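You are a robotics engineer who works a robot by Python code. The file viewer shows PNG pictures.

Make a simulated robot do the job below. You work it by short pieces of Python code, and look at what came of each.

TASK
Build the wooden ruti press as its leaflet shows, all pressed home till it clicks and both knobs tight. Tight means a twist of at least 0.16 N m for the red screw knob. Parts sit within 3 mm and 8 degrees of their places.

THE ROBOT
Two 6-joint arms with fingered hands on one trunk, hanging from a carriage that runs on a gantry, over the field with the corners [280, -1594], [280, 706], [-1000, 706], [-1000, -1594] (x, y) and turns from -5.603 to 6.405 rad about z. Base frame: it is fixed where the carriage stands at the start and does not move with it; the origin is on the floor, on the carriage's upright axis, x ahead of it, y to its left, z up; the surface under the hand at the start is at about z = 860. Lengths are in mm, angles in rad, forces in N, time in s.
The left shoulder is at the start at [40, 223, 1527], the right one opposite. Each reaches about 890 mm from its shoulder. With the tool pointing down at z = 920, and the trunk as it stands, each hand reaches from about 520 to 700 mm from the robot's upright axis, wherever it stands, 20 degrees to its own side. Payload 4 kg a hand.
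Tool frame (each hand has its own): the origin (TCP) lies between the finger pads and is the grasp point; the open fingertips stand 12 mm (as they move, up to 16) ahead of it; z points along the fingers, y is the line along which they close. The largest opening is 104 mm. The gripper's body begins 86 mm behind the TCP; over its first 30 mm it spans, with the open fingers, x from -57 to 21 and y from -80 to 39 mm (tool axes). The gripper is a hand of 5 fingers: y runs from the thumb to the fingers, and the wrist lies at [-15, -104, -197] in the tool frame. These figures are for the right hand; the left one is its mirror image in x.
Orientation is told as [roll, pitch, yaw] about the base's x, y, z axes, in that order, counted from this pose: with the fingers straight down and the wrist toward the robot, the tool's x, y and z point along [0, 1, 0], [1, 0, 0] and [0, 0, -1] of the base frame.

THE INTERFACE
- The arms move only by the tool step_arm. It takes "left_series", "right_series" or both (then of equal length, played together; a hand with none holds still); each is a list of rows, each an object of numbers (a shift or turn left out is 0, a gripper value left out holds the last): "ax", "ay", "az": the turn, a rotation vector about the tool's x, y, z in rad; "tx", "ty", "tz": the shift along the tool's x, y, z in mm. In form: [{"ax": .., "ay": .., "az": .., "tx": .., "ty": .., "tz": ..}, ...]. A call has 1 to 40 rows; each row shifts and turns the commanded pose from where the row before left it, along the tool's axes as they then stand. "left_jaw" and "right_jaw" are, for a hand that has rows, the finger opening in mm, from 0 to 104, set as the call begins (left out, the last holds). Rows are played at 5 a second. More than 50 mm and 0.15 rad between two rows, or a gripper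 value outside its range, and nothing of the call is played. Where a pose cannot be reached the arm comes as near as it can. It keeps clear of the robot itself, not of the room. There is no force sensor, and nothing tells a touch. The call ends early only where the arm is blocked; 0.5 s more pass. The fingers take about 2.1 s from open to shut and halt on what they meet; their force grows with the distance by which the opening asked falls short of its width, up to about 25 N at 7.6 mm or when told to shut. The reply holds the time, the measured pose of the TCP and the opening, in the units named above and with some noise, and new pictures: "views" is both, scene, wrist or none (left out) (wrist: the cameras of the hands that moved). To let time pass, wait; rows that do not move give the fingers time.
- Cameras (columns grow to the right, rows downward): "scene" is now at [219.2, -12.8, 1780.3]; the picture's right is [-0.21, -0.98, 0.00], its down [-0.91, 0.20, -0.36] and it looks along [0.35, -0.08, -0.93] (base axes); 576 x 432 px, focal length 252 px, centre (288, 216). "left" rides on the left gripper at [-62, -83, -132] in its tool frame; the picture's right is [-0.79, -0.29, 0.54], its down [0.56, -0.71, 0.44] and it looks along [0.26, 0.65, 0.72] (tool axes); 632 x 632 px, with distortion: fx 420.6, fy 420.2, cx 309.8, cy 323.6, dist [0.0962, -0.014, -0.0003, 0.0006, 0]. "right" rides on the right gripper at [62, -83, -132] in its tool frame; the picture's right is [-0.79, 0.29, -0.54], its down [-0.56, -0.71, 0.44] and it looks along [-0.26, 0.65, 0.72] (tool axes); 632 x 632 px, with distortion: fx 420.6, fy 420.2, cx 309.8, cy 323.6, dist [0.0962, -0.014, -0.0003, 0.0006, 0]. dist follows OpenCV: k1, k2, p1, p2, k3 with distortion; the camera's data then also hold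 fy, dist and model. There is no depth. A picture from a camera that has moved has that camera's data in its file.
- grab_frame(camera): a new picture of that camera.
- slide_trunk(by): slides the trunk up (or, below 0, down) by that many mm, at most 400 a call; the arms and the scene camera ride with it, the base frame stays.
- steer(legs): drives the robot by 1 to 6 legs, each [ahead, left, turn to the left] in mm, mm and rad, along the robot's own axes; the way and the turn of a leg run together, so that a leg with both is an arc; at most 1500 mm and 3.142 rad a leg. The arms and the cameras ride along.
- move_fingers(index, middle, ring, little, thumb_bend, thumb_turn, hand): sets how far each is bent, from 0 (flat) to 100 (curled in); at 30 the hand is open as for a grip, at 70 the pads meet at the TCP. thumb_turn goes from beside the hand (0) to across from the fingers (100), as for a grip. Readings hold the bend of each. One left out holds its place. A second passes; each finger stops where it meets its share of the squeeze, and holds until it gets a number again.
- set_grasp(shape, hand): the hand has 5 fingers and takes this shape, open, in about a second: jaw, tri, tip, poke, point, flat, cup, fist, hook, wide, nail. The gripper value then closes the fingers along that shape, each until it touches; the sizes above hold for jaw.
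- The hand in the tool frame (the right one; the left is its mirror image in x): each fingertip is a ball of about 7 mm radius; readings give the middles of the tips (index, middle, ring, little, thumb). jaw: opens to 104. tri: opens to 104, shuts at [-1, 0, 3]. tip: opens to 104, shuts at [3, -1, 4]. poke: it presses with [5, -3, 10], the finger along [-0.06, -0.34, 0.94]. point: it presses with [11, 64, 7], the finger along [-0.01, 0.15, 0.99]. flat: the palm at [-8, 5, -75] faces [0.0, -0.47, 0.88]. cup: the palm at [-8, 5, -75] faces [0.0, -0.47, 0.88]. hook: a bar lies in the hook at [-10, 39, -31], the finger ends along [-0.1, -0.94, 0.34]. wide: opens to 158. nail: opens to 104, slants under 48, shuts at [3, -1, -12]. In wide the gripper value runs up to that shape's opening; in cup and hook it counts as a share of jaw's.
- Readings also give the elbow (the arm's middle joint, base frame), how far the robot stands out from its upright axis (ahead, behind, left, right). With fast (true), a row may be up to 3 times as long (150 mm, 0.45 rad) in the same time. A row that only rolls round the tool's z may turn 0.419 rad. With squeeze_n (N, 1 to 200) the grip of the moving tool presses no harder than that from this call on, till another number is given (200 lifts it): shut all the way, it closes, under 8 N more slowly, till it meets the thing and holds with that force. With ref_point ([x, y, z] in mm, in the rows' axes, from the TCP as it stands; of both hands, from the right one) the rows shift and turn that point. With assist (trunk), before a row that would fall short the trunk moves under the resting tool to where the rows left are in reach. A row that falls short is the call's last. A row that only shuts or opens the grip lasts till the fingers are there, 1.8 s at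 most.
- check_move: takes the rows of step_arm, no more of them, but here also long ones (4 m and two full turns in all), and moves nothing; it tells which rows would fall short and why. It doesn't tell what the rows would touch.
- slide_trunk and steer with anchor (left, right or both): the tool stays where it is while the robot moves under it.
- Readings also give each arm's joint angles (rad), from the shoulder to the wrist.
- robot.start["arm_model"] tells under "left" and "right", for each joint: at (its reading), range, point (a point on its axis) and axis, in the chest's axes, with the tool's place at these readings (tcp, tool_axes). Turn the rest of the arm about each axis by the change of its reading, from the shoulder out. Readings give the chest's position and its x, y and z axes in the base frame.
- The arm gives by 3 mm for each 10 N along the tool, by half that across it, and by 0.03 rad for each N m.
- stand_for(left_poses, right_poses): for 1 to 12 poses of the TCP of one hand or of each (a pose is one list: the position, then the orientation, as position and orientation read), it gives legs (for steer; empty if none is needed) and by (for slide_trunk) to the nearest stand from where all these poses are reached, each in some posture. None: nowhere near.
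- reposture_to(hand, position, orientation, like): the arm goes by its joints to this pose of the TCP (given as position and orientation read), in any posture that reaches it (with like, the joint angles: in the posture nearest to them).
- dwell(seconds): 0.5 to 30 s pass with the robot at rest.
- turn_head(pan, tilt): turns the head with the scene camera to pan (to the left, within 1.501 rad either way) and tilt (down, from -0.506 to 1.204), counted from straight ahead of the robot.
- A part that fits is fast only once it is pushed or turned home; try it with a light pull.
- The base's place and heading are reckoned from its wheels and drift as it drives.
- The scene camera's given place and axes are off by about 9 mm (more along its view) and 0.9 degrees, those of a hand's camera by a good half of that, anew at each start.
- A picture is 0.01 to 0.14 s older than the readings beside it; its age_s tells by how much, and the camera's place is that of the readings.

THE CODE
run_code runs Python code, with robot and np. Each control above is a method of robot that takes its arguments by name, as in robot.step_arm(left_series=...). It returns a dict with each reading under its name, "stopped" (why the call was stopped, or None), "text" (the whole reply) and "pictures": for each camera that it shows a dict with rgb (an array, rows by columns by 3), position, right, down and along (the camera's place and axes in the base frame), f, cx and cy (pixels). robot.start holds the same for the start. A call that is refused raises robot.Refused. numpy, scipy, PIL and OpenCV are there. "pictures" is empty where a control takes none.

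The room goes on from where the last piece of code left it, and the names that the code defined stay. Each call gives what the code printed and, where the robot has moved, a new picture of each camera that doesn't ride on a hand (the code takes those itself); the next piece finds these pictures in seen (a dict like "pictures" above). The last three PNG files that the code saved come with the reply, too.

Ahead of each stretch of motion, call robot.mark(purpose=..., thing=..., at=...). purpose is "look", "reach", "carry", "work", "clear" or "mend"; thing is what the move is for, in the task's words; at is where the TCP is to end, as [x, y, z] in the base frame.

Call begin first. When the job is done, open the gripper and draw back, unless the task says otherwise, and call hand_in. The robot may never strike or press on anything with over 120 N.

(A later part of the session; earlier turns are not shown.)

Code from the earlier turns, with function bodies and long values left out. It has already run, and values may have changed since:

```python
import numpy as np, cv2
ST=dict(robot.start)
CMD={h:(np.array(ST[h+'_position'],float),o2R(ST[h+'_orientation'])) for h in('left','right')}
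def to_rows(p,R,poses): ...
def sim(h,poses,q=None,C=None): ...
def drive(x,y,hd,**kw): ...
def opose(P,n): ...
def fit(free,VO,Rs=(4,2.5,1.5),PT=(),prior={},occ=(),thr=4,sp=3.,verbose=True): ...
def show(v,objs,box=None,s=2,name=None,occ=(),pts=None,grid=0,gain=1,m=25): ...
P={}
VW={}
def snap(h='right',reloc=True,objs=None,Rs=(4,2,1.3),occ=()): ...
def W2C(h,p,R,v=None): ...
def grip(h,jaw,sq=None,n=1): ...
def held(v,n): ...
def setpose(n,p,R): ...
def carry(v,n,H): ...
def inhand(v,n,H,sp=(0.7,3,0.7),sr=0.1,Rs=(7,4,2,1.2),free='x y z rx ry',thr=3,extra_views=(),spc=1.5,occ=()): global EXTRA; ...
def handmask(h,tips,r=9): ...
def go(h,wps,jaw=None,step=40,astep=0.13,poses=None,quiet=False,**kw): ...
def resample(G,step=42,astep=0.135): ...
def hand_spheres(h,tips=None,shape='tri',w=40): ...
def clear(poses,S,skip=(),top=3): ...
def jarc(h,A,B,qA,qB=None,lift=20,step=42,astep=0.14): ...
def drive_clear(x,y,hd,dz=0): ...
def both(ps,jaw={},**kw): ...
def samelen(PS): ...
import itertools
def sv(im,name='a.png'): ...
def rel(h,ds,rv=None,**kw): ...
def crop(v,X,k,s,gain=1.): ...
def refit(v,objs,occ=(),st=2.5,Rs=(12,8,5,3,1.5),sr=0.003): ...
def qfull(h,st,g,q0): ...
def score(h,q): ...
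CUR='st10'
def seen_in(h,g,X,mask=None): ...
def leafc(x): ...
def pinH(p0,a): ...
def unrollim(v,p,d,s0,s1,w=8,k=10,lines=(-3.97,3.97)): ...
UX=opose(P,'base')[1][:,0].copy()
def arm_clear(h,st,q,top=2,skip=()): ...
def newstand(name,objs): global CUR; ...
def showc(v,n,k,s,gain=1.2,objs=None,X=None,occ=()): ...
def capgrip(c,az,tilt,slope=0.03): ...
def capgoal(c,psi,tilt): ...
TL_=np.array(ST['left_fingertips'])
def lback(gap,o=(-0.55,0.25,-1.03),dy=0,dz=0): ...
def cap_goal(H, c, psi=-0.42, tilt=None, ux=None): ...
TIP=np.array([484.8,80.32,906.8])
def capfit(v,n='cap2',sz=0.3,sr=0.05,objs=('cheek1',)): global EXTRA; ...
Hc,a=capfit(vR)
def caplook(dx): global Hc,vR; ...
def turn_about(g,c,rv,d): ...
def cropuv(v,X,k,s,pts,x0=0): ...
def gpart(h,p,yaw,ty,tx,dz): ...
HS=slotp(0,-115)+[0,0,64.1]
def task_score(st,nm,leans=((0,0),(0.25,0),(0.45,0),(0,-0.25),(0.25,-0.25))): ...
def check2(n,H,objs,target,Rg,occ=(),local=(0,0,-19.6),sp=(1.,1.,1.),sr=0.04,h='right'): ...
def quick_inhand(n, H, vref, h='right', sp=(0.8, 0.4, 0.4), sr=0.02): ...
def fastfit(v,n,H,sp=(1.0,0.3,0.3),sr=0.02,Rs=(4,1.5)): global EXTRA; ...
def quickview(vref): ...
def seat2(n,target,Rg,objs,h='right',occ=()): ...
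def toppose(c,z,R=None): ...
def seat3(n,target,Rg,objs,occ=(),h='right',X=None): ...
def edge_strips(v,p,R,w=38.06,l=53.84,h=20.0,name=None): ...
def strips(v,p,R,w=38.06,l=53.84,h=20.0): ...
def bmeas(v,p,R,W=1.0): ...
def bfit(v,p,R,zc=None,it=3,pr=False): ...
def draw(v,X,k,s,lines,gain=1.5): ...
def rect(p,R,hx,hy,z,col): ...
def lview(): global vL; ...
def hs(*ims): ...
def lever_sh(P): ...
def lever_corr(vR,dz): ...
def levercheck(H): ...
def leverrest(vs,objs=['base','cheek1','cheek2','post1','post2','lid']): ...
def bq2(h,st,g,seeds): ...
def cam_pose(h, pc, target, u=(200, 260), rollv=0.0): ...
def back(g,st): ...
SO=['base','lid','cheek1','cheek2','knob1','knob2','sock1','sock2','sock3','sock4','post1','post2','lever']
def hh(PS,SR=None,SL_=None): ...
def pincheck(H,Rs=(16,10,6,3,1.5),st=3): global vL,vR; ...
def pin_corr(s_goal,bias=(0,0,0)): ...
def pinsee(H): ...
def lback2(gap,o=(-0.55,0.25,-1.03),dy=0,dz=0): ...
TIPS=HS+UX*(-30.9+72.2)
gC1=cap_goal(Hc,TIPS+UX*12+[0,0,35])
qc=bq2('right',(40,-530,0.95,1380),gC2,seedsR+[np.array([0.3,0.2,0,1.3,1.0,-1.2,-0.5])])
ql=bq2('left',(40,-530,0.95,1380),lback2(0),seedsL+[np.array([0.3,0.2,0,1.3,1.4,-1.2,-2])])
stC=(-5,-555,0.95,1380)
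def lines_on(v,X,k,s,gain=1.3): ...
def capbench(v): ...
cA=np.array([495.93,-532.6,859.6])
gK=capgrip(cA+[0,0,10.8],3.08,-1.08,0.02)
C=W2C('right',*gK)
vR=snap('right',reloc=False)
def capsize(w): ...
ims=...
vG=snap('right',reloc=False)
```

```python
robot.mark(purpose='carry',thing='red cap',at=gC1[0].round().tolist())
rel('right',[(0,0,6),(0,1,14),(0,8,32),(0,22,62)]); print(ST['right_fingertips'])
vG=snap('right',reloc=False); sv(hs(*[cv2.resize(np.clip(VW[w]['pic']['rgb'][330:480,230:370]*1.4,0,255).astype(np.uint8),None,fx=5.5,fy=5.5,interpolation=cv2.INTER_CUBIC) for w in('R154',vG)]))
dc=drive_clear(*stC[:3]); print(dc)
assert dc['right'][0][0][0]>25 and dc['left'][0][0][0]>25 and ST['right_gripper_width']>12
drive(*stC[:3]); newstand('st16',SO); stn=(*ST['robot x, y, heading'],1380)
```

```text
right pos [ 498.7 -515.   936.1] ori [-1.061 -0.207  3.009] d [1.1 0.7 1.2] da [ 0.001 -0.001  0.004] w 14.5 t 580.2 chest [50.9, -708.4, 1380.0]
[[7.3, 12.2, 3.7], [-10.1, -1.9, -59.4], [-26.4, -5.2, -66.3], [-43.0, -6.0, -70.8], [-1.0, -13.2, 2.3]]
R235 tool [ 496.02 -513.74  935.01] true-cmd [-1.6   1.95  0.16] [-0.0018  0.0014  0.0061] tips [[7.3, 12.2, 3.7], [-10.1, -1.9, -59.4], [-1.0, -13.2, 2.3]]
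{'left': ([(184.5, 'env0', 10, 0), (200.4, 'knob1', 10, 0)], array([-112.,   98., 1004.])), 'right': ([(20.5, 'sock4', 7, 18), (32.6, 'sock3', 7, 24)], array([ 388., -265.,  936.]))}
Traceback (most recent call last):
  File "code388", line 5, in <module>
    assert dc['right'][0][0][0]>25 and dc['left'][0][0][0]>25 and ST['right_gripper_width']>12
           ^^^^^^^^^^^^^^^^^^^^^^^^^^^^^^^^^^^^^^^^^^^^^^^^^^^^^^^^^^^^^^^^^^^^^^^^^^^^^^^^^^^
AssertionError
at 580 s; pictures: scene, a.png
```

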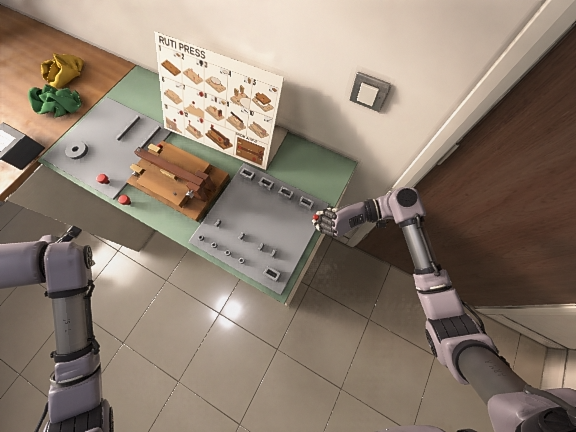

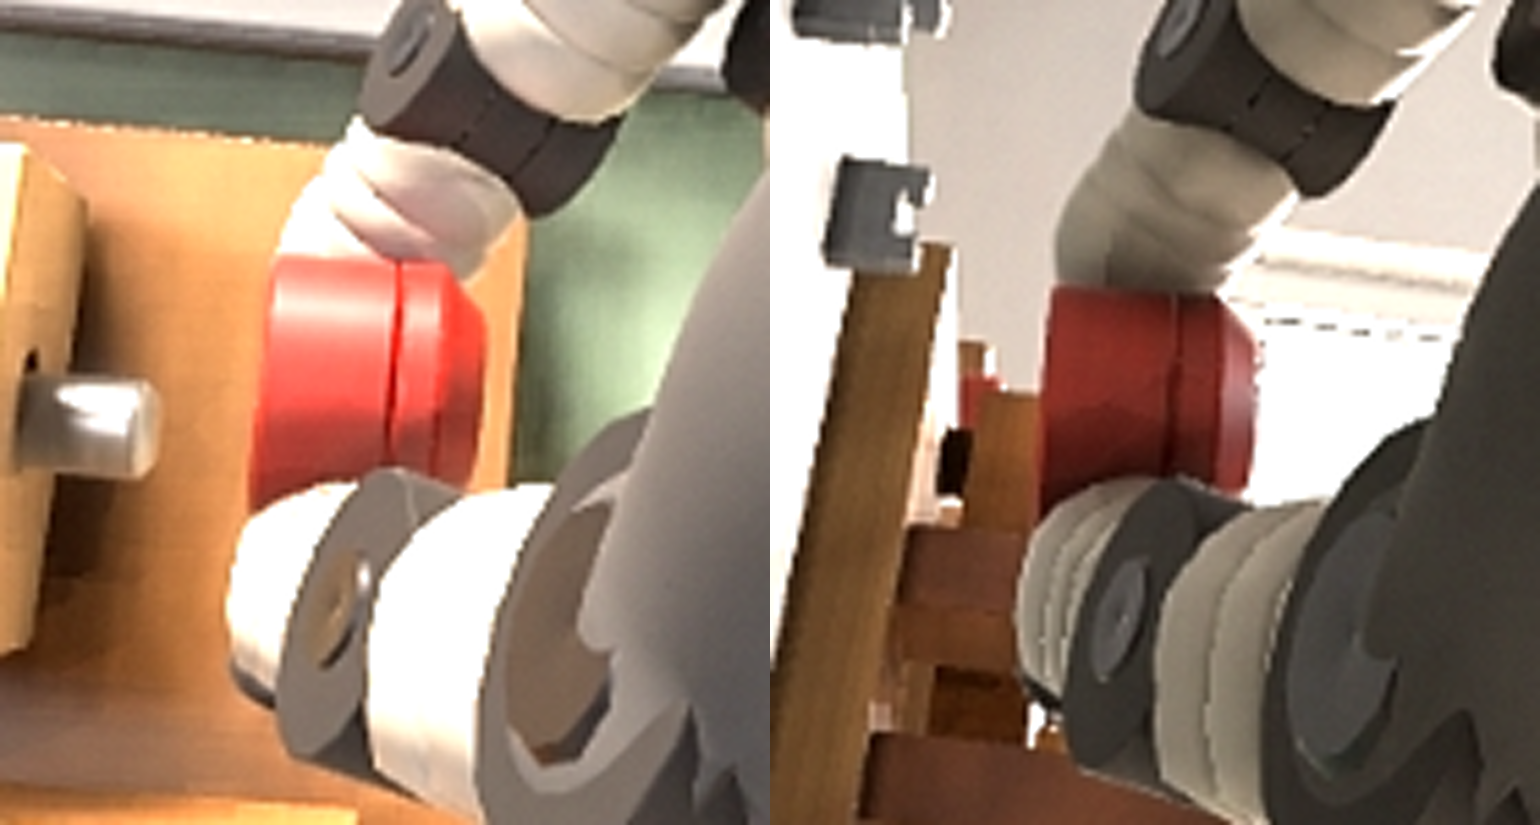

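```python
rel('right',[(0,0,20),(0,0,40)])
dc=drive_clear(*stC[:3]); print(dc)
assert dc['right'][0][0][0]>25 and dc['left'][0][0][0]>25 and ST['right_gripper_width']>12
drive(*stC[:3]); newstand('st16',SO); stn=(*ST['robot x, y, heading'],1380)
vR=snap('right',reloc=False); setpose('cap1',*[0,0][:0]) if False else None
carry(vR,'cap1',Hc); HA,im=inhand(vR,'cap1',Hc,sp=(1.,1.,1.),sr=0.08,free='x y z rx ry',Rs=(5,3,2,1.2),spc=1.0)
sv(hs(im,show(vR,['base','post1','post2','lever','lid','pinS'],s=1.3)))
```

```text
right pos [ 496.6 -513.6  975.7] ori [-1.061 -0.209  3.009] d [-1.   2.1  0.8] da [0.001 0.001 0.004] w 14.6 t 581.0 chest [50.9, -708.2, 1380.0]
{'left': ([(184.5, 'env0', 10, 0), (200.2, 'knob1', 10, 0)], array([-112.,   98., 1005.])), 'right': ([(58.8, 'sock4', 7, 17), (66.4, 'sock3', 7, 24)], array([ 386., -264.,  976.]))}
None [-5.8, -551.3, 0.947] [-5.9, -554.8, 1380.4]
edges {'S236': (459, 0.25)} pts 
st16.x=-1.44(0.22)  st16.y=-0.28(0.29)  st16.a=-0.0022(0.0015)
R237 tool [ 383.67 -264.51  975.22] true-cmd [-2.83  1.79  0.52] [-0.0013 -0.0016 -0.0019] tips [[7.3, 12.2, 3.7], [-10.1, -1.9, -59.4], [-0.2, -14.1, 1.9]]
edges {'R237': (251, 0.25)} pts 
cap1.x=384.30(0.42)  cap1.y=-266.76(0.54)  cap1.z=963.71(0.03)  cap1.rx=0.0440(0.0054)  cap1.ry=0.0149(0.0056)
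in hand [10.87 -2.8   3.45] axis [-0.832  0.197 -0.518] change [-0.89  0.03 -0.36] [-0.9  0.1  1.6]
at 583 s; pictures: scene, a.png
```

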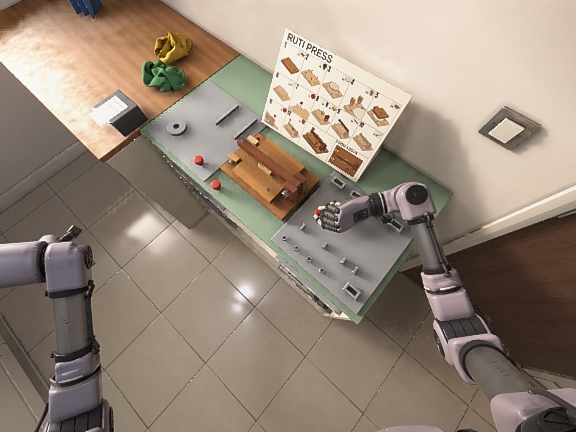

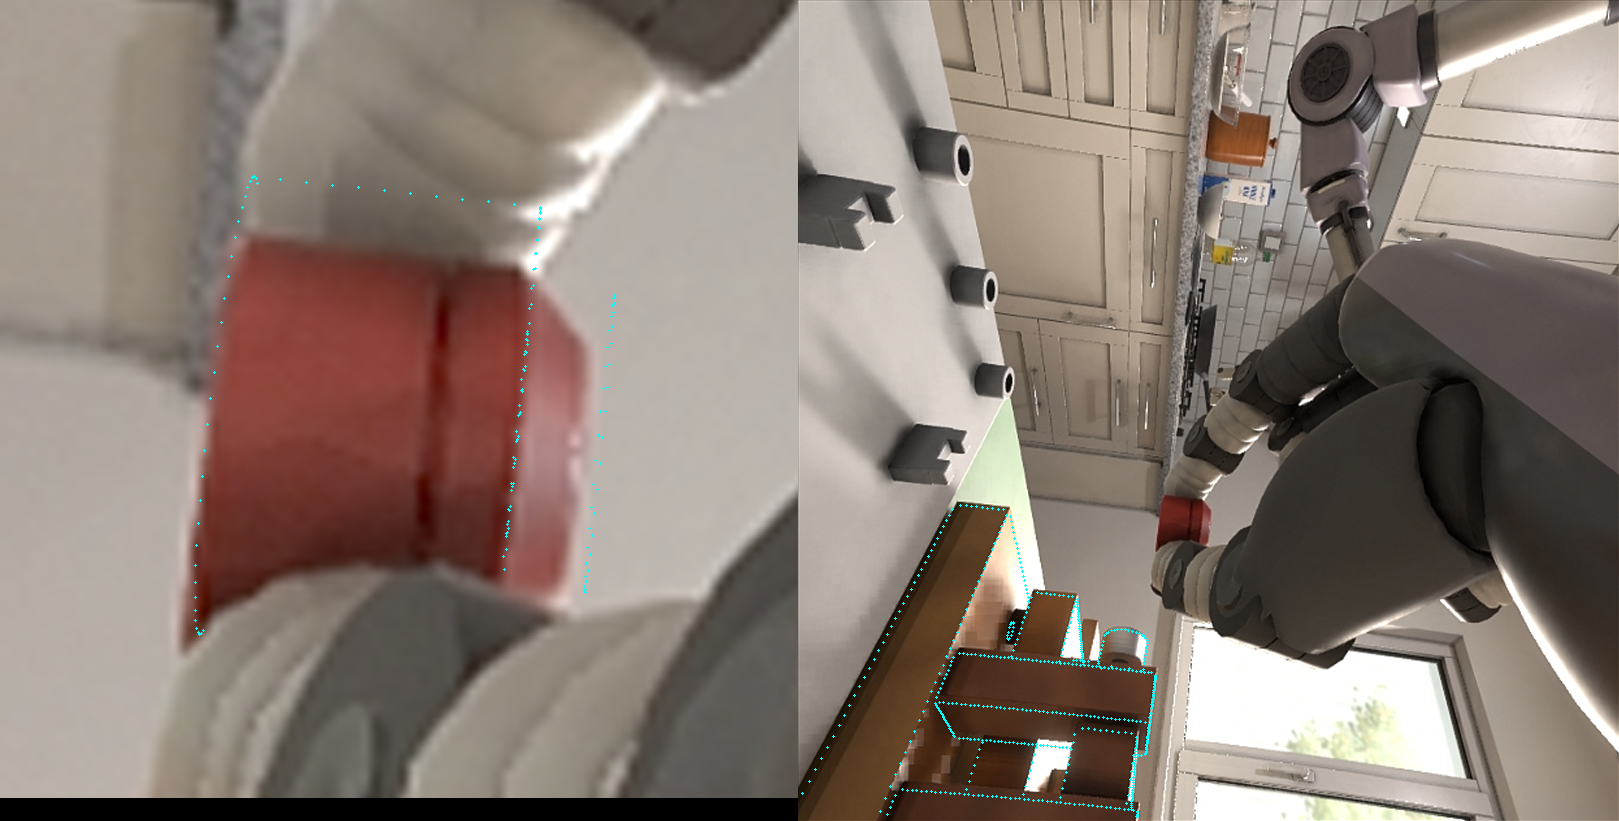

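```python
HA=(HA[0]+np.array([-0.56,-0.71,0.44])*2.2,HA[1]); print(HA[0])
offs=np.array([P[CUR+'.x'],P[CUR+'.y'],0])
gC1=cap_goal(HA,TIPS+UX*12+[0,0,36]); Xc=np.array([TIPS+UX*12+[0,dy,36+dz] for dy,dz in((0,0),(12,12),(-12,12),(12,-12),(-12,-12))]+[HS+[-31,20,16],HS+[-31,-20,16]])
MASKL=handmask('left',TL_)
qLb=qfull('left',stn,lback2(0),ql[1]); print(qLb.round(2),score('left',qLb))
for gap,dy,dz,o in [(20,0,0,(-0.55,0.25,-1.03)),(40,20,0,(-0.55,0.25,-1.03)),(40,30,-10,(-0.45,0.25,-1.03)),(50,30,10,(-0.4,0.25,-0.9)),(60,40,10,(-0.4,0.25,-0.8)),(60,40,20,(-0.3,0.25,-0.7)),(40,40,0,(-0.5,0.25,-0.85))]:
    g=lback2(gap,o,dy,dz); u,pc,dd=seen_in('left',g,Xc); ui=u.astype(int).clip(0,631); q=qfull('left',stn,g,qLb)
    print(gap,dy,dz,o,pc.round(),ui[0],MASKL[ui[:,1],ui[:,0]],round(score('left',q),2),clear(g,hand_spheres('left',TL_),top=1))
```

```text
[ 9.64073107 -4.36452492  4.4146651 ]
[ 0.58 -0.1   0.    0.8   1.62 -1.42 -1.53] 0.1765358218553687
20 0 0 (-0.55, 0.25, -1.03) [ 179. -126.  967.] [247 364] [1 1 1 1 1 1 1] 0.18 [(10.9, 'pinS', 11, 0)]
40 20 0 (-0.55, 0.25, -1.03) [ 159. -106.  967.] [272 358] [1 1 1 1 1 1 1] 0.23 [(26.9, 'lid', 11, 0)]
40 30 -10 (-0.45, 0.25, -1.03) [ 158. -113.  957.] [298 336] [1 1 0 1 1 1 0] 0.22 [(15.5, 'lid', 11, 0)]
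50 30 10 (-0.4, 0.25, -0.9) [ 150. -117.  997.] [299 337] [1 1 0 1 1 1 0] 0.17 [(37.6, 'lid', 11, 0)]
60 40 10 (-0.4, 0.25, -0.8) [ 144. -105. 1012.] [297 317] [1 1 0 1 0 1 0] 0.18 [(41.9, 'lid', 11, 0)]
60 40 20 (-0.3, 0.25, -0.7) [ 150. -119. 1037.] [308 304] [0 0 0 1 0 1 0] 0.11 [(50.7, 'lid', 11, 0)]
40 40 0 (-0.5, 0.25, -0.85) [163. -89. 995.] [284 320] [1 1 0 1 1 1 0] 0.22 [(25.3, 'lid', 11, 0)]
at 583 s; pictures: none, as the robot has not moved
```

```python
res=[]
for gap,dy,dz,yw,tx in itertools.product((40,60,80),(30,50,70),(-5,10,25),(-0.55,-0.4,-0.25),(-1.03,-0.85,-0.7)):
    o=(yw,0.25,tx); g=lback2(gap,o,dy,dz); u,pc,dd=seen_in('left',g,Xc[:5]); ui=u.astype(int).clip(0,631)
    if MASKL[ui[:,1],ui[:,0]].any(): continue
    s=score('left',qfull('left',stn,g,qLb)); c=clear(g,hand_spheres('left',TL_),top=1)[0]
    if s>0.15 and c[0]>18: res.append((gap+dy+abs(dz)+100*(abs(yw+0.55)+abs(tx+1.03)),gap,dy,dz,o,pc.round().tolist(),ui[0].tolist(),round(float(s),2),c))
for r in sorted(res)[:6]: print(r)
_,gap,dy,dz,o=sorted(res)[0][:5]; gLh=lback2(gap,o,dy,dz)
BL=(gLh[0]-offs,gLh[1]); psL,_=jarc('left',CMD['left'],BL,np.array(ST['left_joint angles']),qfull('left',stn,BL,qLb),lift=25,astep=0.145)
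BR=W2C('right',*gC1); psR,_=jarc('right',CMD['right'],BR,np.array(ST['right_joint angles']),qfull('right',stn,BR,qc[1]),lift=35,astep=0.13)
PS=samelen({'right':psR,'left':psL}); print(len(psL),len(psR),sim('right',PS['right']),sim('left',PS['left']))
t=robot.check_move(right_series=to_rows(*CMD['right'],PS['right']),left_series=to_rows(*CMD['left'],PS['left']))['text']; print(t[:100])
SRt=hand_spheres('right',ST['right_fingertips']); print(clear(resample(PS['right'],8,0.04),SRt,skip=['cap1']),clear(resample(PS['left'],8,0.04),hand_spheres('left',TL_)),min(hh(PS)))
print(arm_clear('right',stn,sim('right',PS['right'])['q']),arm_clear('left',stn,sim('left',PS['left'])['q']))
```

```text
(110.0, 40, 50, -5, (-0.4, 0.25, -1.03), [158.0, -101.0, 962.0], [334, 331], 0.25, (20.4, 'lid', 11, 0))
(125.0, 40, 50, -5, (-0.25, 0.25, -1.03), [160.0, -127.0, 962.0], [362, 321], 0.18, (20.4, 'lid', 11, 0))
(125.0, 60, 30, -5, (-0.25, 0.25, -1.03), [140.0, -147.0, 962.0], [337, 331], 0.16, (29.8, 'lid', 11, 0))
(130.0, 40, 50, 10, (-0.25, 0.25, -1.03), [160.0, -127.0, 977.0], [369, 340], 0.17, (33.7, 'lid', 11, 0))
(130.0, 40, 70, -5, (-0.4, 0.25, -1.03), [158.0, -81.0, 962.0], [359, 323], 0.27, (20.4, 'lid', 11, 0))
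(135.0, 40, 70, 10, (-0.4, 0.25, -1.03), [158.0, -81.0, 977.0], [366, 341], 0.28, (33.7, 'lid', 11, 0))
18 20 {'margin': np.float64(0.29), 'err': np.float64(0.0), 'jump': np.float64(0.18), 'q': array([ 0.85, -0.04,  0.  ,  0.92,  0.38, -1.65, -0.08])} {'margin': np.float64(0.26), 'err': np.float64(0.1), 'jump': np.float64(0.23), 'q': array([ 0.51, -0.  ,  0.  ,  0.91,  1.71, -1.34, -1.5 ])}
every row is in reach
left fingertips at the last pose, as now bent (base frame): [[341.0, -115.0, 9
[(23.8, 'post1', 10, 50), (32.4, 'pinS', 10, 53), (38.9, 'lever', 10, 43)] [(20.2, 'lid', 11, 65), (38.7, 'pinS', 10, 65), (45.3, 'bump3', 11, 65)] 125
([(132.8, 'leaf', 31, 0), (166.2, 'cap1', 31, 0)], array([ 350., -415., 1176.])) ([(104.7, 'env0', 31, 0), (118.1, 'knob1', 31, 0)], array([ -50., -231., 1094.]))
at 583 s; pictures: scene
```

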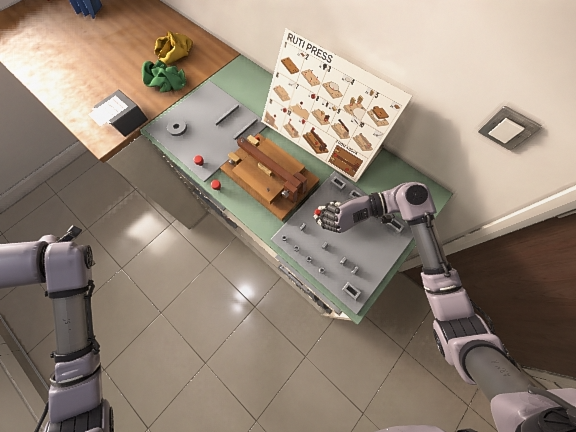

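```python
both(PS,jaw={'left':0}); print(ST['left_fingertips'],ST['right_fingertips'])
vR=snap('right',reloc=False); vL=snap('left',reloc=False); carry(vR,'cap1',HA)
OBC=['base','lid','post1','post2','lever','block']
sv(hs(show(vR,OBC+['cap1','pinS'],s=1.3,gain=1.2),show(vL,OBC+['cap1','pinS'],s=1.3,gain=1.2)))
```

```text
right pos [ 488.5 -147.7  983.6] ori [0.428 0.437 1.332] d [ 1.2  1.6 -1.1] da [-0.    -0.003 -0.002] w 14.6 t 587.9 chest [-5.8, -554.6, 1380.4]
left pos [ 327.4 -105.8  949.2] ori [-0.461 -0.981 -0.005] d [ 1.2 -0.  -0.7] da [-0.    -0.001  0.004] w 0.2 t 587.9 chest [-5.8, -554.6, 1380.4]
[[-5.8, 7.0, 5.1], [10.8, 1.3, 3.3], [26.8, -5.9, -61.1], [42.0, -8.3, -66.5], [-0.4, -1.6, 2.0]] [[6.8, 11.9, 4.3], [-10.1, -1.9, -59.4], [-26.4, -5.2, -66.3], [-43.0, -6.0, -70.8], [0.4, -12.6, 2.7]]
R238 tool [ 487.79 -147.54  984.56] true-cmd [ 0.53  1.75 -0.1 ] [ 0.0004 -0.0026 -0.0041] tips [[6.8, 11.9, 4.3], [-10.1, -1.9, -59.4], [0.4, -12.6, 2.7]]
L239 tool [ 327.15 -104.93  951.07] true-cmd [0.9  0.84 1.19] [-0.0003 -0.0006  0.0011] tips [[-5.8, 7.0, 5.1], [10.8, 1.3, 3.3], [-0.4, -1.6, 2.0]]
at 589 s; pictures: scene, a.png
```

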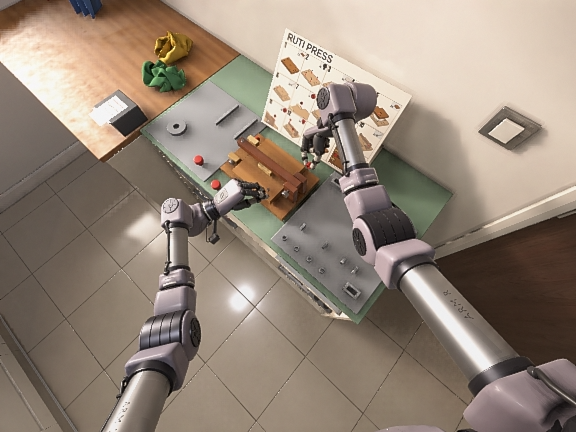

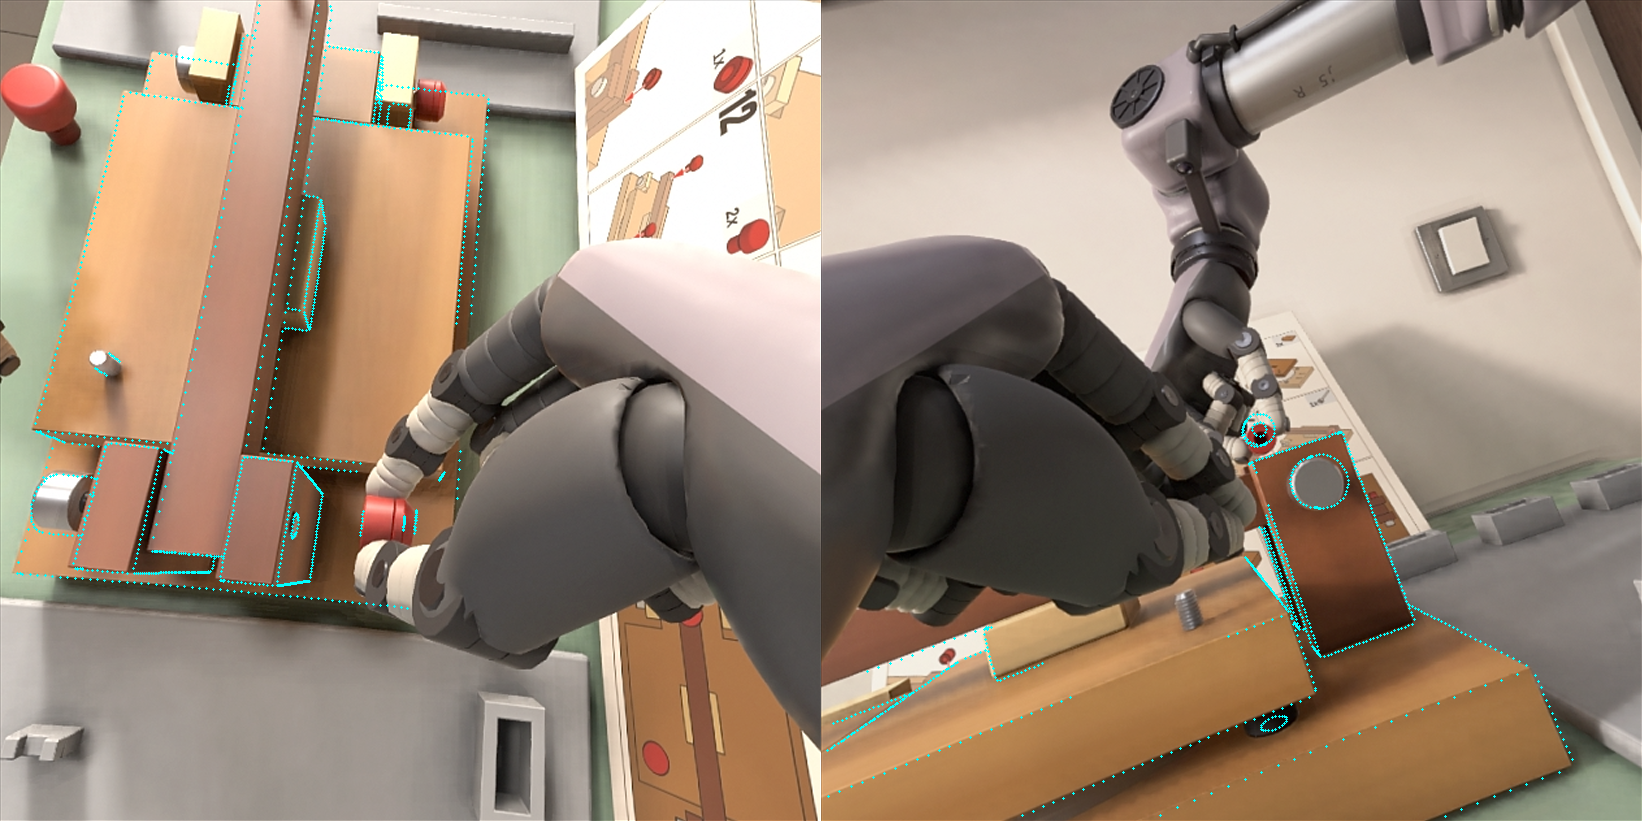

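```python
OBC2=['base','lid','post1','post2','cheek1','cheek2']
refit(vR,OBC2,occ=['lever','block','cap1','pinS'],st=2.5,Rs=(10,6,4,2.5,1.3)); refit(vL,['base','lid','post2'],occ=['lever','block','post1','pinS'],st=2,Rs=(8,5,2.5,1.3))
fit(['pinS.x','pinS.y','pinS.z'],{vR:['pinS'],vL:['pinS']},Rs=(5,3,1.5),occ=['post1','post2','lever'],sp=1.5); print('pin',(opose(P,'pinS')[0]-HS).round(2))
carry(vR,'cap1',HA); P['cap1.z']-=2.5; HA=held(vR,'cap1')
mL=VW[vL]['mask']; VW[vL]['mask']=np.zeros_like(mL)
HA2,im=inhand(vR,'cap1',HA,sp=(2.,2.,2.),sr=0.05,free='x y z rx ry',Rs=(5,3,2,1.2),spc=1.0,extra_views=[vL])
p,R=opose(P,'cap1'); print('cap',(p-TIPS).round(2),R[:,2].round(3))
b=showc(vL,'cap1',25,16,1.4); VW[vL]['mask']=mL
sv(hs(im,b))
```

```text
edges {'R238': (1117, 0.31)} pts 
R238.t0=1.74(0.13)  R238.t1=-0.44(0.13)  R238.t2=-0.64(0.12)  R238.r0=0.0007(0.0005)  R238.r1=0.0027(0.0006)  R238.r2=0.0002(0.0003)
R238 tool [ 489.07 -147.86  983.92] true-cmd [ 1.81  1.43 -0.74] [ 0.0011  0.0002 -0.004 ] tips [[6.8, 11.9, 4.3], [-10.1, -1.9, -59.4], [0.4, -12.6, 2.7]]
edges {'L239': (563, 0.25)} pts 
L239.t0=-0.31(0.12)  L239.t1=-0.60(0.22)  L239.t2=0.12(0.17)  L239.r0=0.0002(0.0004)  L239.r1=0.0022(0.0007)  L239.r2=0.0002(0.0009)
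L239 tool [ 326.81 -105.5   950.83] true-cmd [0.57 0.26 0.95] [-0.0001  0.0016  0.0013] tips [[-5.8, 7.0, 5.1], [10.8, 1.3, 3.3], [-0.4, -1.6, 2.0]]
edges {'R238': (65, 0.75), 'L239': (91, 0.16)} pts 
pinS.x=381.33(0.11)  pinS.y=-147.68(0.07)  pinS.z=950.54(0.06)
pin [-38.63   0.98  -0.87]
edges {'R238': (202, 0.17), 'L239': (167, 0.31)} pts 
cap1.x=477.57(0.04)  cap1.y=-148.75(0.07)  cap1.z=980.28(0.08)  cap1.rx=0.0069(0.0115)  cap1.ry=1.5459(0.0052)
in hand [ 7.94 -1.72  8.95] axis [-0.832  0.201 -0.516] change [-0.75  1.59  2.48] [ 0.2  0.  -0.1]
cap [16.31 -0.   28.88] [ 1.    -0.004  0.025]
at 589 s; pictures: a.png
```

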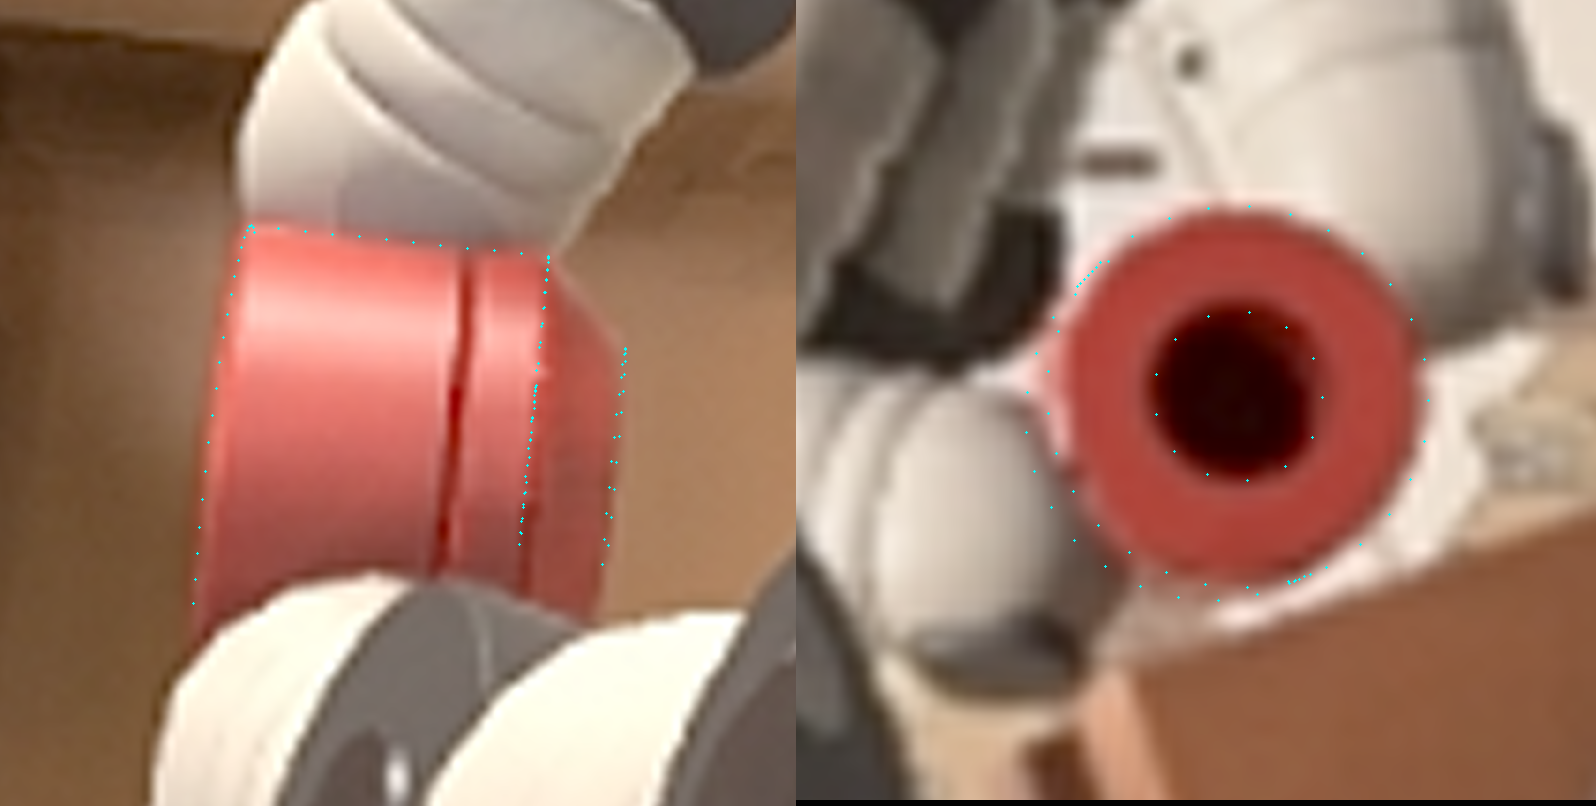

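```python
p,R=opose(P,'cap1'); setpose('cap1',p+[0,0.2,0.3],R); HA2=held(vR,'cap1')
TL_=np.array(ST['left_fingertips']); PINZ=np.array([0,0.4,-0.7])
robot.mark(purpose='work',thing='short pin',at=lback2(0)[0].round().tolist())
wl=[lback2(26,(-0.47,0.25,-1.03),22,-2),lback2(17,dy=5,dz=-0.7),lback2(11,dy=0.8,dz=-0.7),lback2(7,dy=0.8,dz=-0.7),lback2(3.5,dy=0.8,dz=-0.7),lback2(0.5,dy=0.8,dz=-0.7)]
psL=[W2C('left',*g) for g in wl]
gR=cap_goal(HA2,TIPS+PINZ+UX*8); psR=[W2C('right',gR[0]+d,gR[1]) for d in([7,0,24],[5,0,16],[3,0,8],[1,0,2],[0,0,0],[0,0,0])]
print(clear(wl,hand_spheres('left',TL_),skip=['pinS']),clear(gR,SRt,skip=['cap1']),clear(cap_goal(HA2,TIPS+PINZ-UX*8.3),SRt,skip=['cap1']))
both({'left':psL,'right':psR})
def caplook2(H,sz=0.3):
    global vR
    vR=snap('right',reloc=False); carry(vR,'cap1',H); refit(vR,OBC2,occ=['lever','block','cap1','pinS'],st=2.5,Rs=(8,5,2.5,1.3)); carry(vR,'cap1',H)
    print('predicted',(opose(P,'cap1')[0]-TIPS).round(2)); global TIP; TIP=TIPS
    H2,a=capfit(vR,'cap1',sz,0.05,('post1',))
    o,nP=unrollim(vR,TIPS+PINZ-UX*10.4,UX,-5,37,11,20,lines=(-9,-3.97,3.97,9)); print(nP.round(2)); sv(o,'b.png'); sv(hs(a,show(vR,OBC+['cap1','pinS'],s=1.3,gain=1.2))); return H2
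setpose('pinS',*pinH(HS+PINZ-UX*30.9,-UX)); HA3=caplook2(HA2)
```

```text
[(12.3, 'post2', 11, 5), (24.1, 'lid', 11, 0), (32.0, 'lever', 11, 5)] [(17.2, 'pinS', 10, 0), (17.3, 'post1', 10, 0), (25.5, 'lid', 10, 0)] [(1.0, 'post1', 10, 0), (3.8, 'pinS', 10, 0), (19.3, 'lever', 10, 0)]
left pos [ 360.9 -154.3  953.1] ori [-0.459 -0.983 -0.16 ] d [0.3 0.7 0.1] da [ 0.    -0.001  0.002] w 0.2 t 591.4 chest [-5.8, -554.5, 1380.4]
right pos [ 479.4 -148.4  954.1] ori [0.439 0.49  1.339] d [ 0.4  0.5 -0.4] da [-0.001 -0.006 -0.001] w 14.6 t 591.4 chest [-5.8, -554.5, 1380.4]
R240 tool [ 479.03 -148.49  955.56] true-cmd [0.01 0.44 1.1 ] [-0.0034 -0.0081 -0.0057] tips [[6.8, 11.9, 4.3], [-10.1, -1.9, -59.4], [0.4, -12.6, 2.7]]
edges {'R240': (925, 0.28)} pts 
R240.t0=2.56(0.10)  R240.t1=0.29(0.10)  R240.t2=-1.66(0.10)  R240.r0=0.0048(0.0005)  R240.r1=0.0051(0.0006)  R240.r2=0.0000(0.0003)
R240 tool [ 480.75 -147.41  953.92] true-cmd [ 1.73  1.52 -0.54] [ 0.0014 -0.003  -0.0057] tips [[6.8, 11.9, 4.3], [-10.1, -1.9, -59.4], [0.4, -12.6, 2.7]]
predicted [ 7.93  0.49 -0.54]
edges {'R240': (210, 0.19)} pts 
cap1.x=469.24(0.04)  cap1.y=-148.62(0.09)  cap1.z=950.88(0.29)  cap1.rx=-0.0152(0.0128)  cap1.ry=1.5669(0.0053)
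cap-tip [ 7.98  0.12 -0.52] axis [1.    0.01  0.004] in hand [ 7.94 -1.98  8.73] [-0.827  0.212 -0.521]
[0.   1.   0.03]
at 592 s; pictures: scene, b.png, a.png
```

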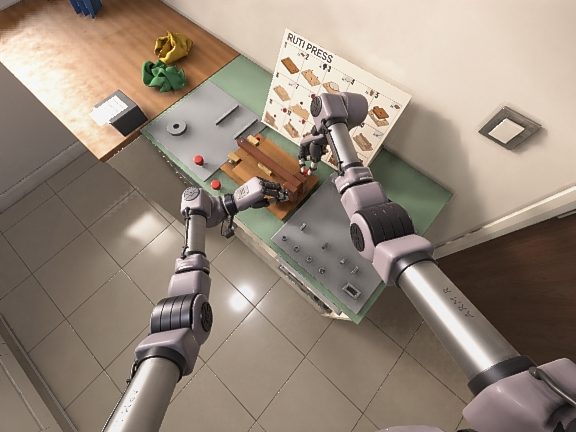

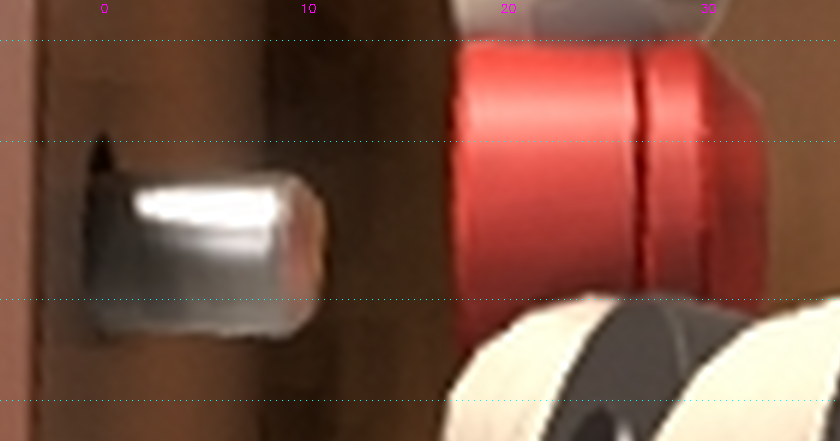

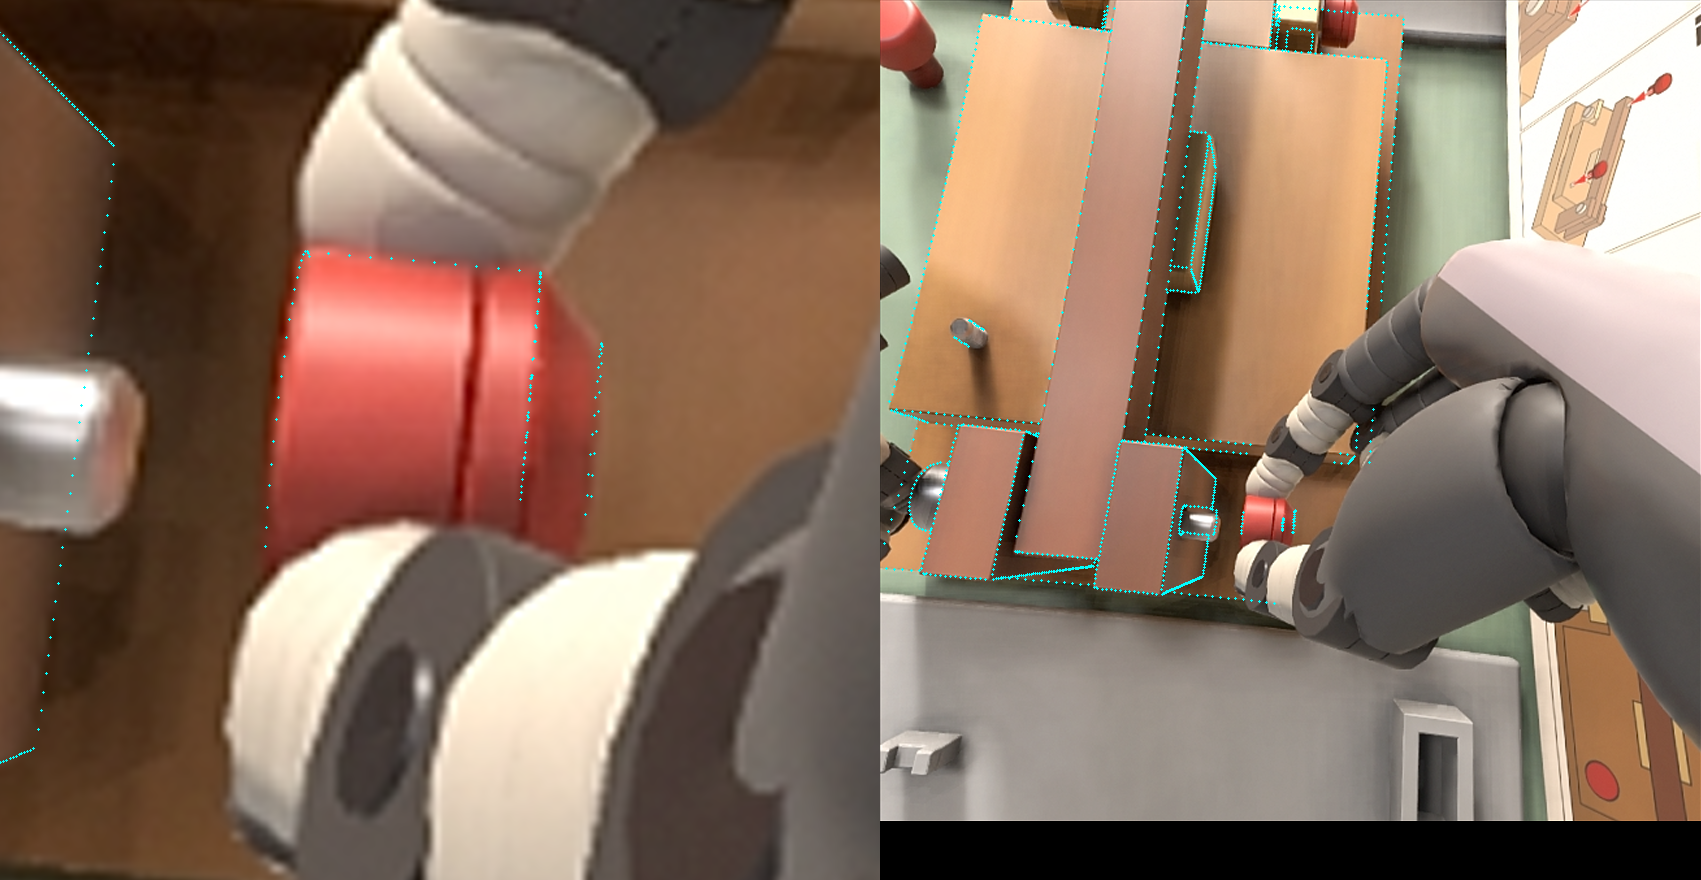

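```python
vL=snap('left',reloc=False); refit(vL,['base','lid','post2'],occ=['lever','block','post1','pinS'],st=2,Rs=(8,5,2.5,1.3))
setpose('pinS',*pinH(HS+[0,-1.2,-0.5]-UX*30.9,-UX))
sv(hs(show(vL,['base','lid','post2','pinS'],s=1.3,gain=1.3),showc(vL,'pinS',60,6.8,1.6,objs=['pinS','post2'],X=HS-UX*38)))
```

```text
L241 tool [ 360.41 -153.57  953.75] true-cmd [-0.2   1.42  0.76] [-0.0016 -0.0018 -0.0001] tips [[-5.8, 7.0, 5.1], [9.9, 0.9, 1.9], [0.0, -0.2, 2.0]]
edges {'L241': (244, 0.3)} pts 
L241.t0=0.01(0.22)  L241.t1=-0.58(0.20)  L241.t2=-0.34(0.18)  L241.r0=0.0002(0.0010)  L241.r1=0.0004(0.0010)  L241.r2=0.0016(0.0010)
L241 tool [ 360.45 -153.89  953.34] true-cmd [-0.16  1.09  0.34] [-0.0014 -0.0014  0.0015] tips [[-5.8, 7.0, 5.1], [9.9, 0.9, 1.9], [0.0, -0.2, 2.0]]
at 594 s; pictures: a.png
```

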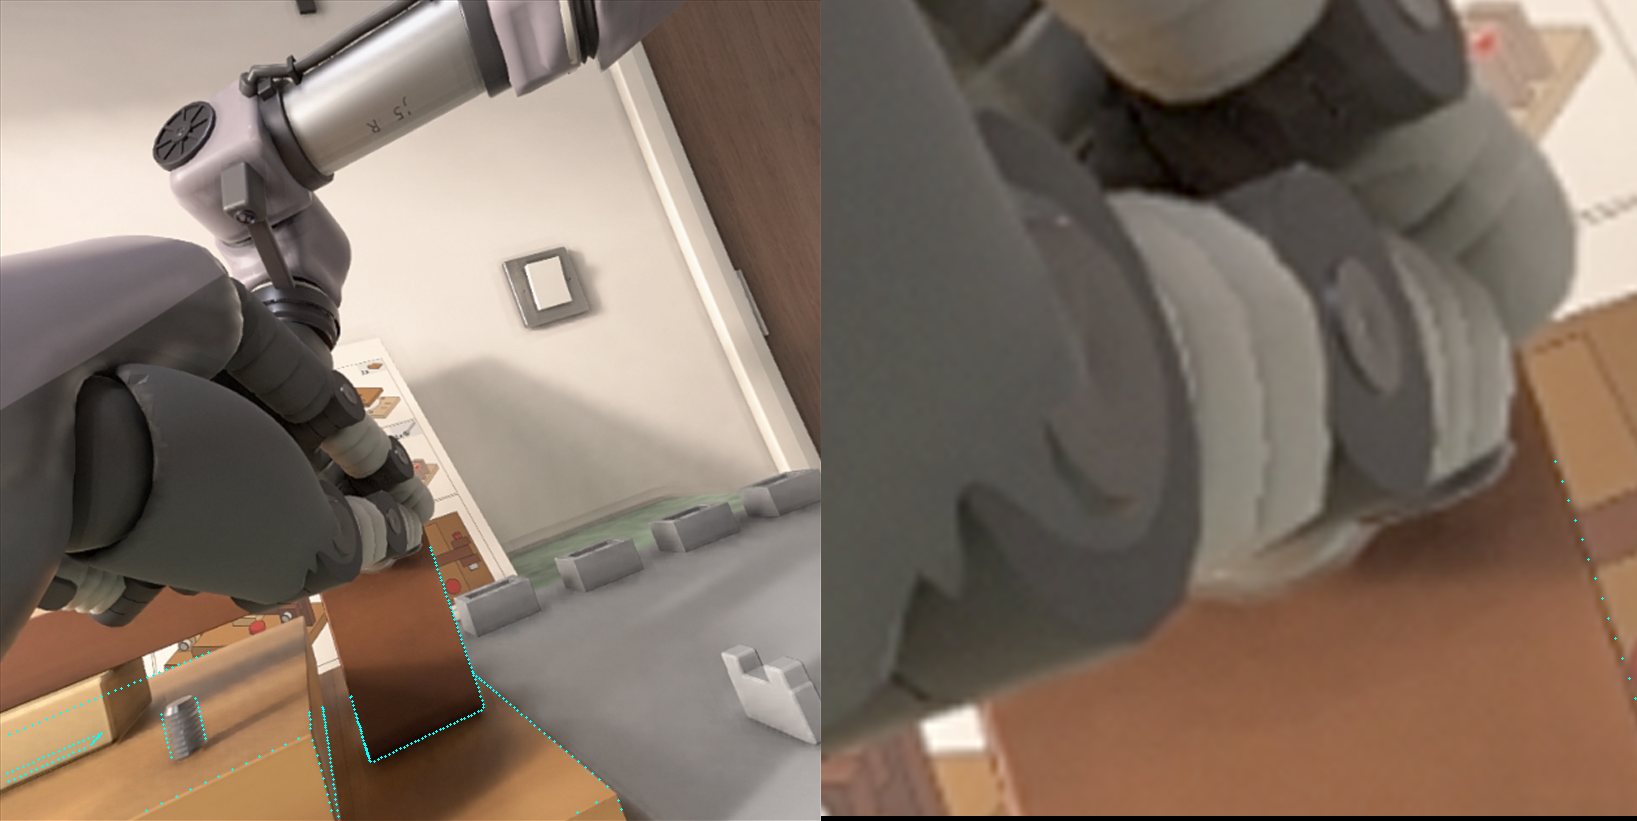

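```python
def circ(c,r,col,n=72):
    t=np.linspace(0,2*np.pi,n+1); X_=np.array(c)+np.c_[0*t,r*np.cos(t),r*np.sin(t)]; return [(X_[i],X_[i]+1e-3,col) for i in range(n)]
L_=circ(HS+[0,-1.2,0]-UX*42,9.93,(0,255,0))+circ(HS+[0,-1.2,-1.]-UX*42,9.93,(0,255,255))
sv(hs(draw(vL,HS-UX*42+[0,0,-8],25,16,L_,1.8),crop(vL,HS-UX*42+[0,0,-8],25,16,1.8)))
```

```text
at 594 s; pictures: a.png
```

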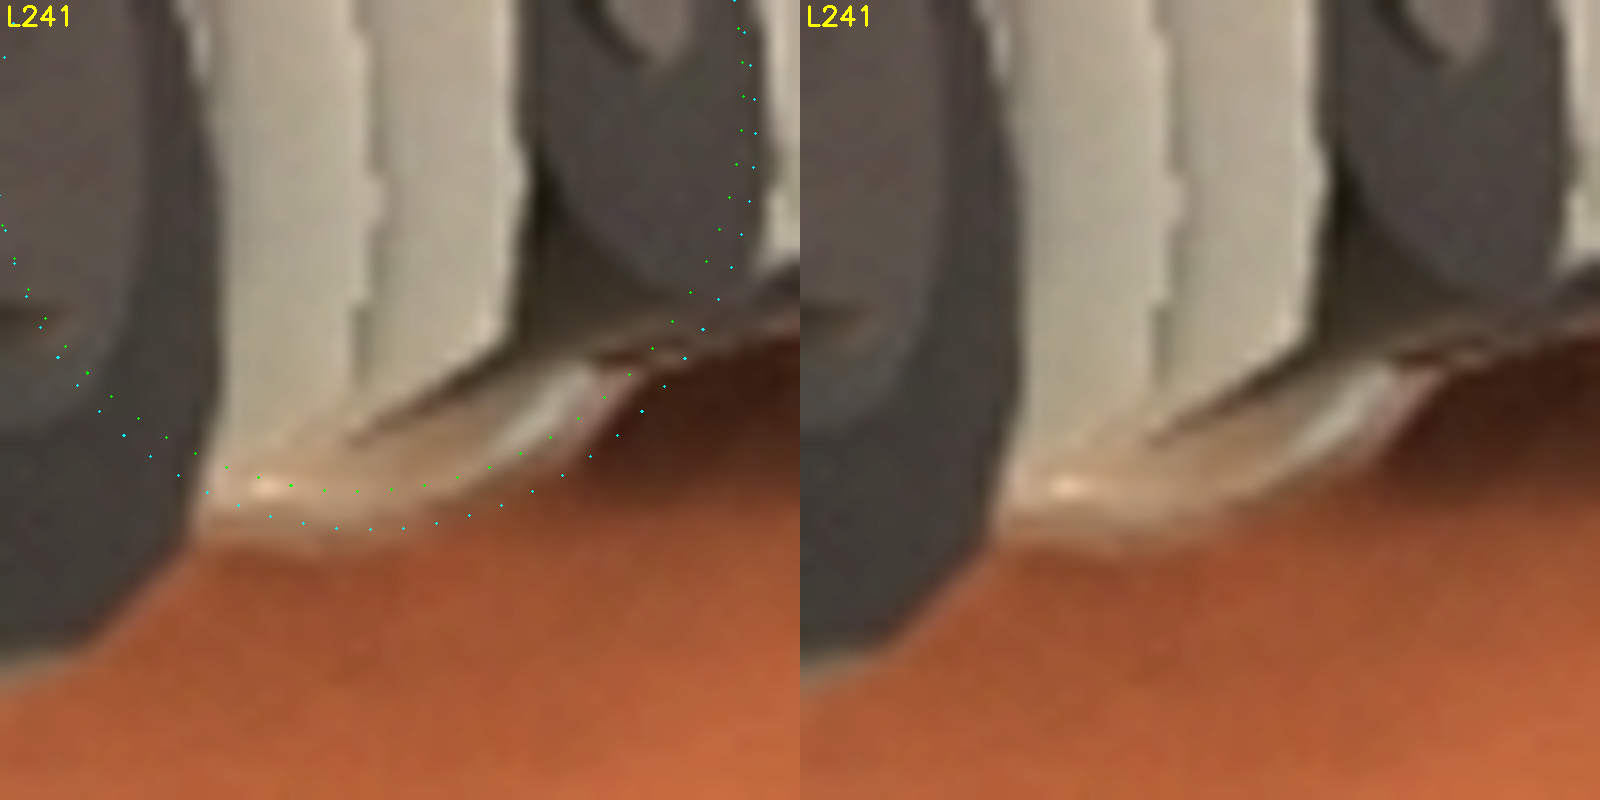

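```python
robot.mark(purpose='work',thing='red cap',at=cap_goal(HA3,TIPS-UX*8.3)[0].round().tolist())
PINZ=np.array([0,-1.2,-0.7])
rel('right',[(-3.5,-1.3,-0.2),(-6.7,-1.3,-0.2)]); HA4=caplook2(HA3)
```

```text
right pos [ 472.3 -148.5  954.1] ori [0.44  0.49  1.336] d [-0.   1.7 -0.2] da [-0.001 -0.005 -0.005] w 14.6 t 596.1 chest [-5.9, -554.5, 1380.4]
R242 tool [ 472.67 -148.4   953.66] true-cmd [ 0.34  1.82 -0.6 ] [-0.003  -0.0071 -0.0057] tips [[6.8, 11.9, 4.3], [-10.1, -1.9, -59.4], [0.4, -12.6, 2.7]]
edges {'R242': (947, 0.31)} pts 
R242.t0=1.58(0.10)  R242.t1=-0.26(0.10)  R242.t2=0.33(0.10)  R242.r0=0.0040(0.0005)  R242.r1=0.0036(0.0006)  R242.r2=-0.0001(0.0003)
R242 tool [ 473.65 -148.    954.  ] true-cmd [ 1.32  2.23 -0.25] [ 0.001  -0.0035 -0.0058] tips [[6.8, 11.9, 4.3], [-10.1, -1.9, -59.4], [0.4, -12.6, 2.7]]
predicted [ 0.87 -0.47 -0.44]
edges {'R242': (199, 0.2)} pts 
cap1.x=462.16(0.04)  cap1.y=-149.25(0.09)  cap1.z=950.98(0.29)  cap1.rx=-0.0186(0.0136)  cap1.ry=1.5677(0.0053)
cap-tip [ 0.9  -0.51 -0.43] axis [1.    0.012 0.003] in hand [ 7.91 -2.01  8.72] [-0.826  0.215 -0.521]
[0.   1.   0.02]
at 597 s; pictures: scene, b.png, a.png
```

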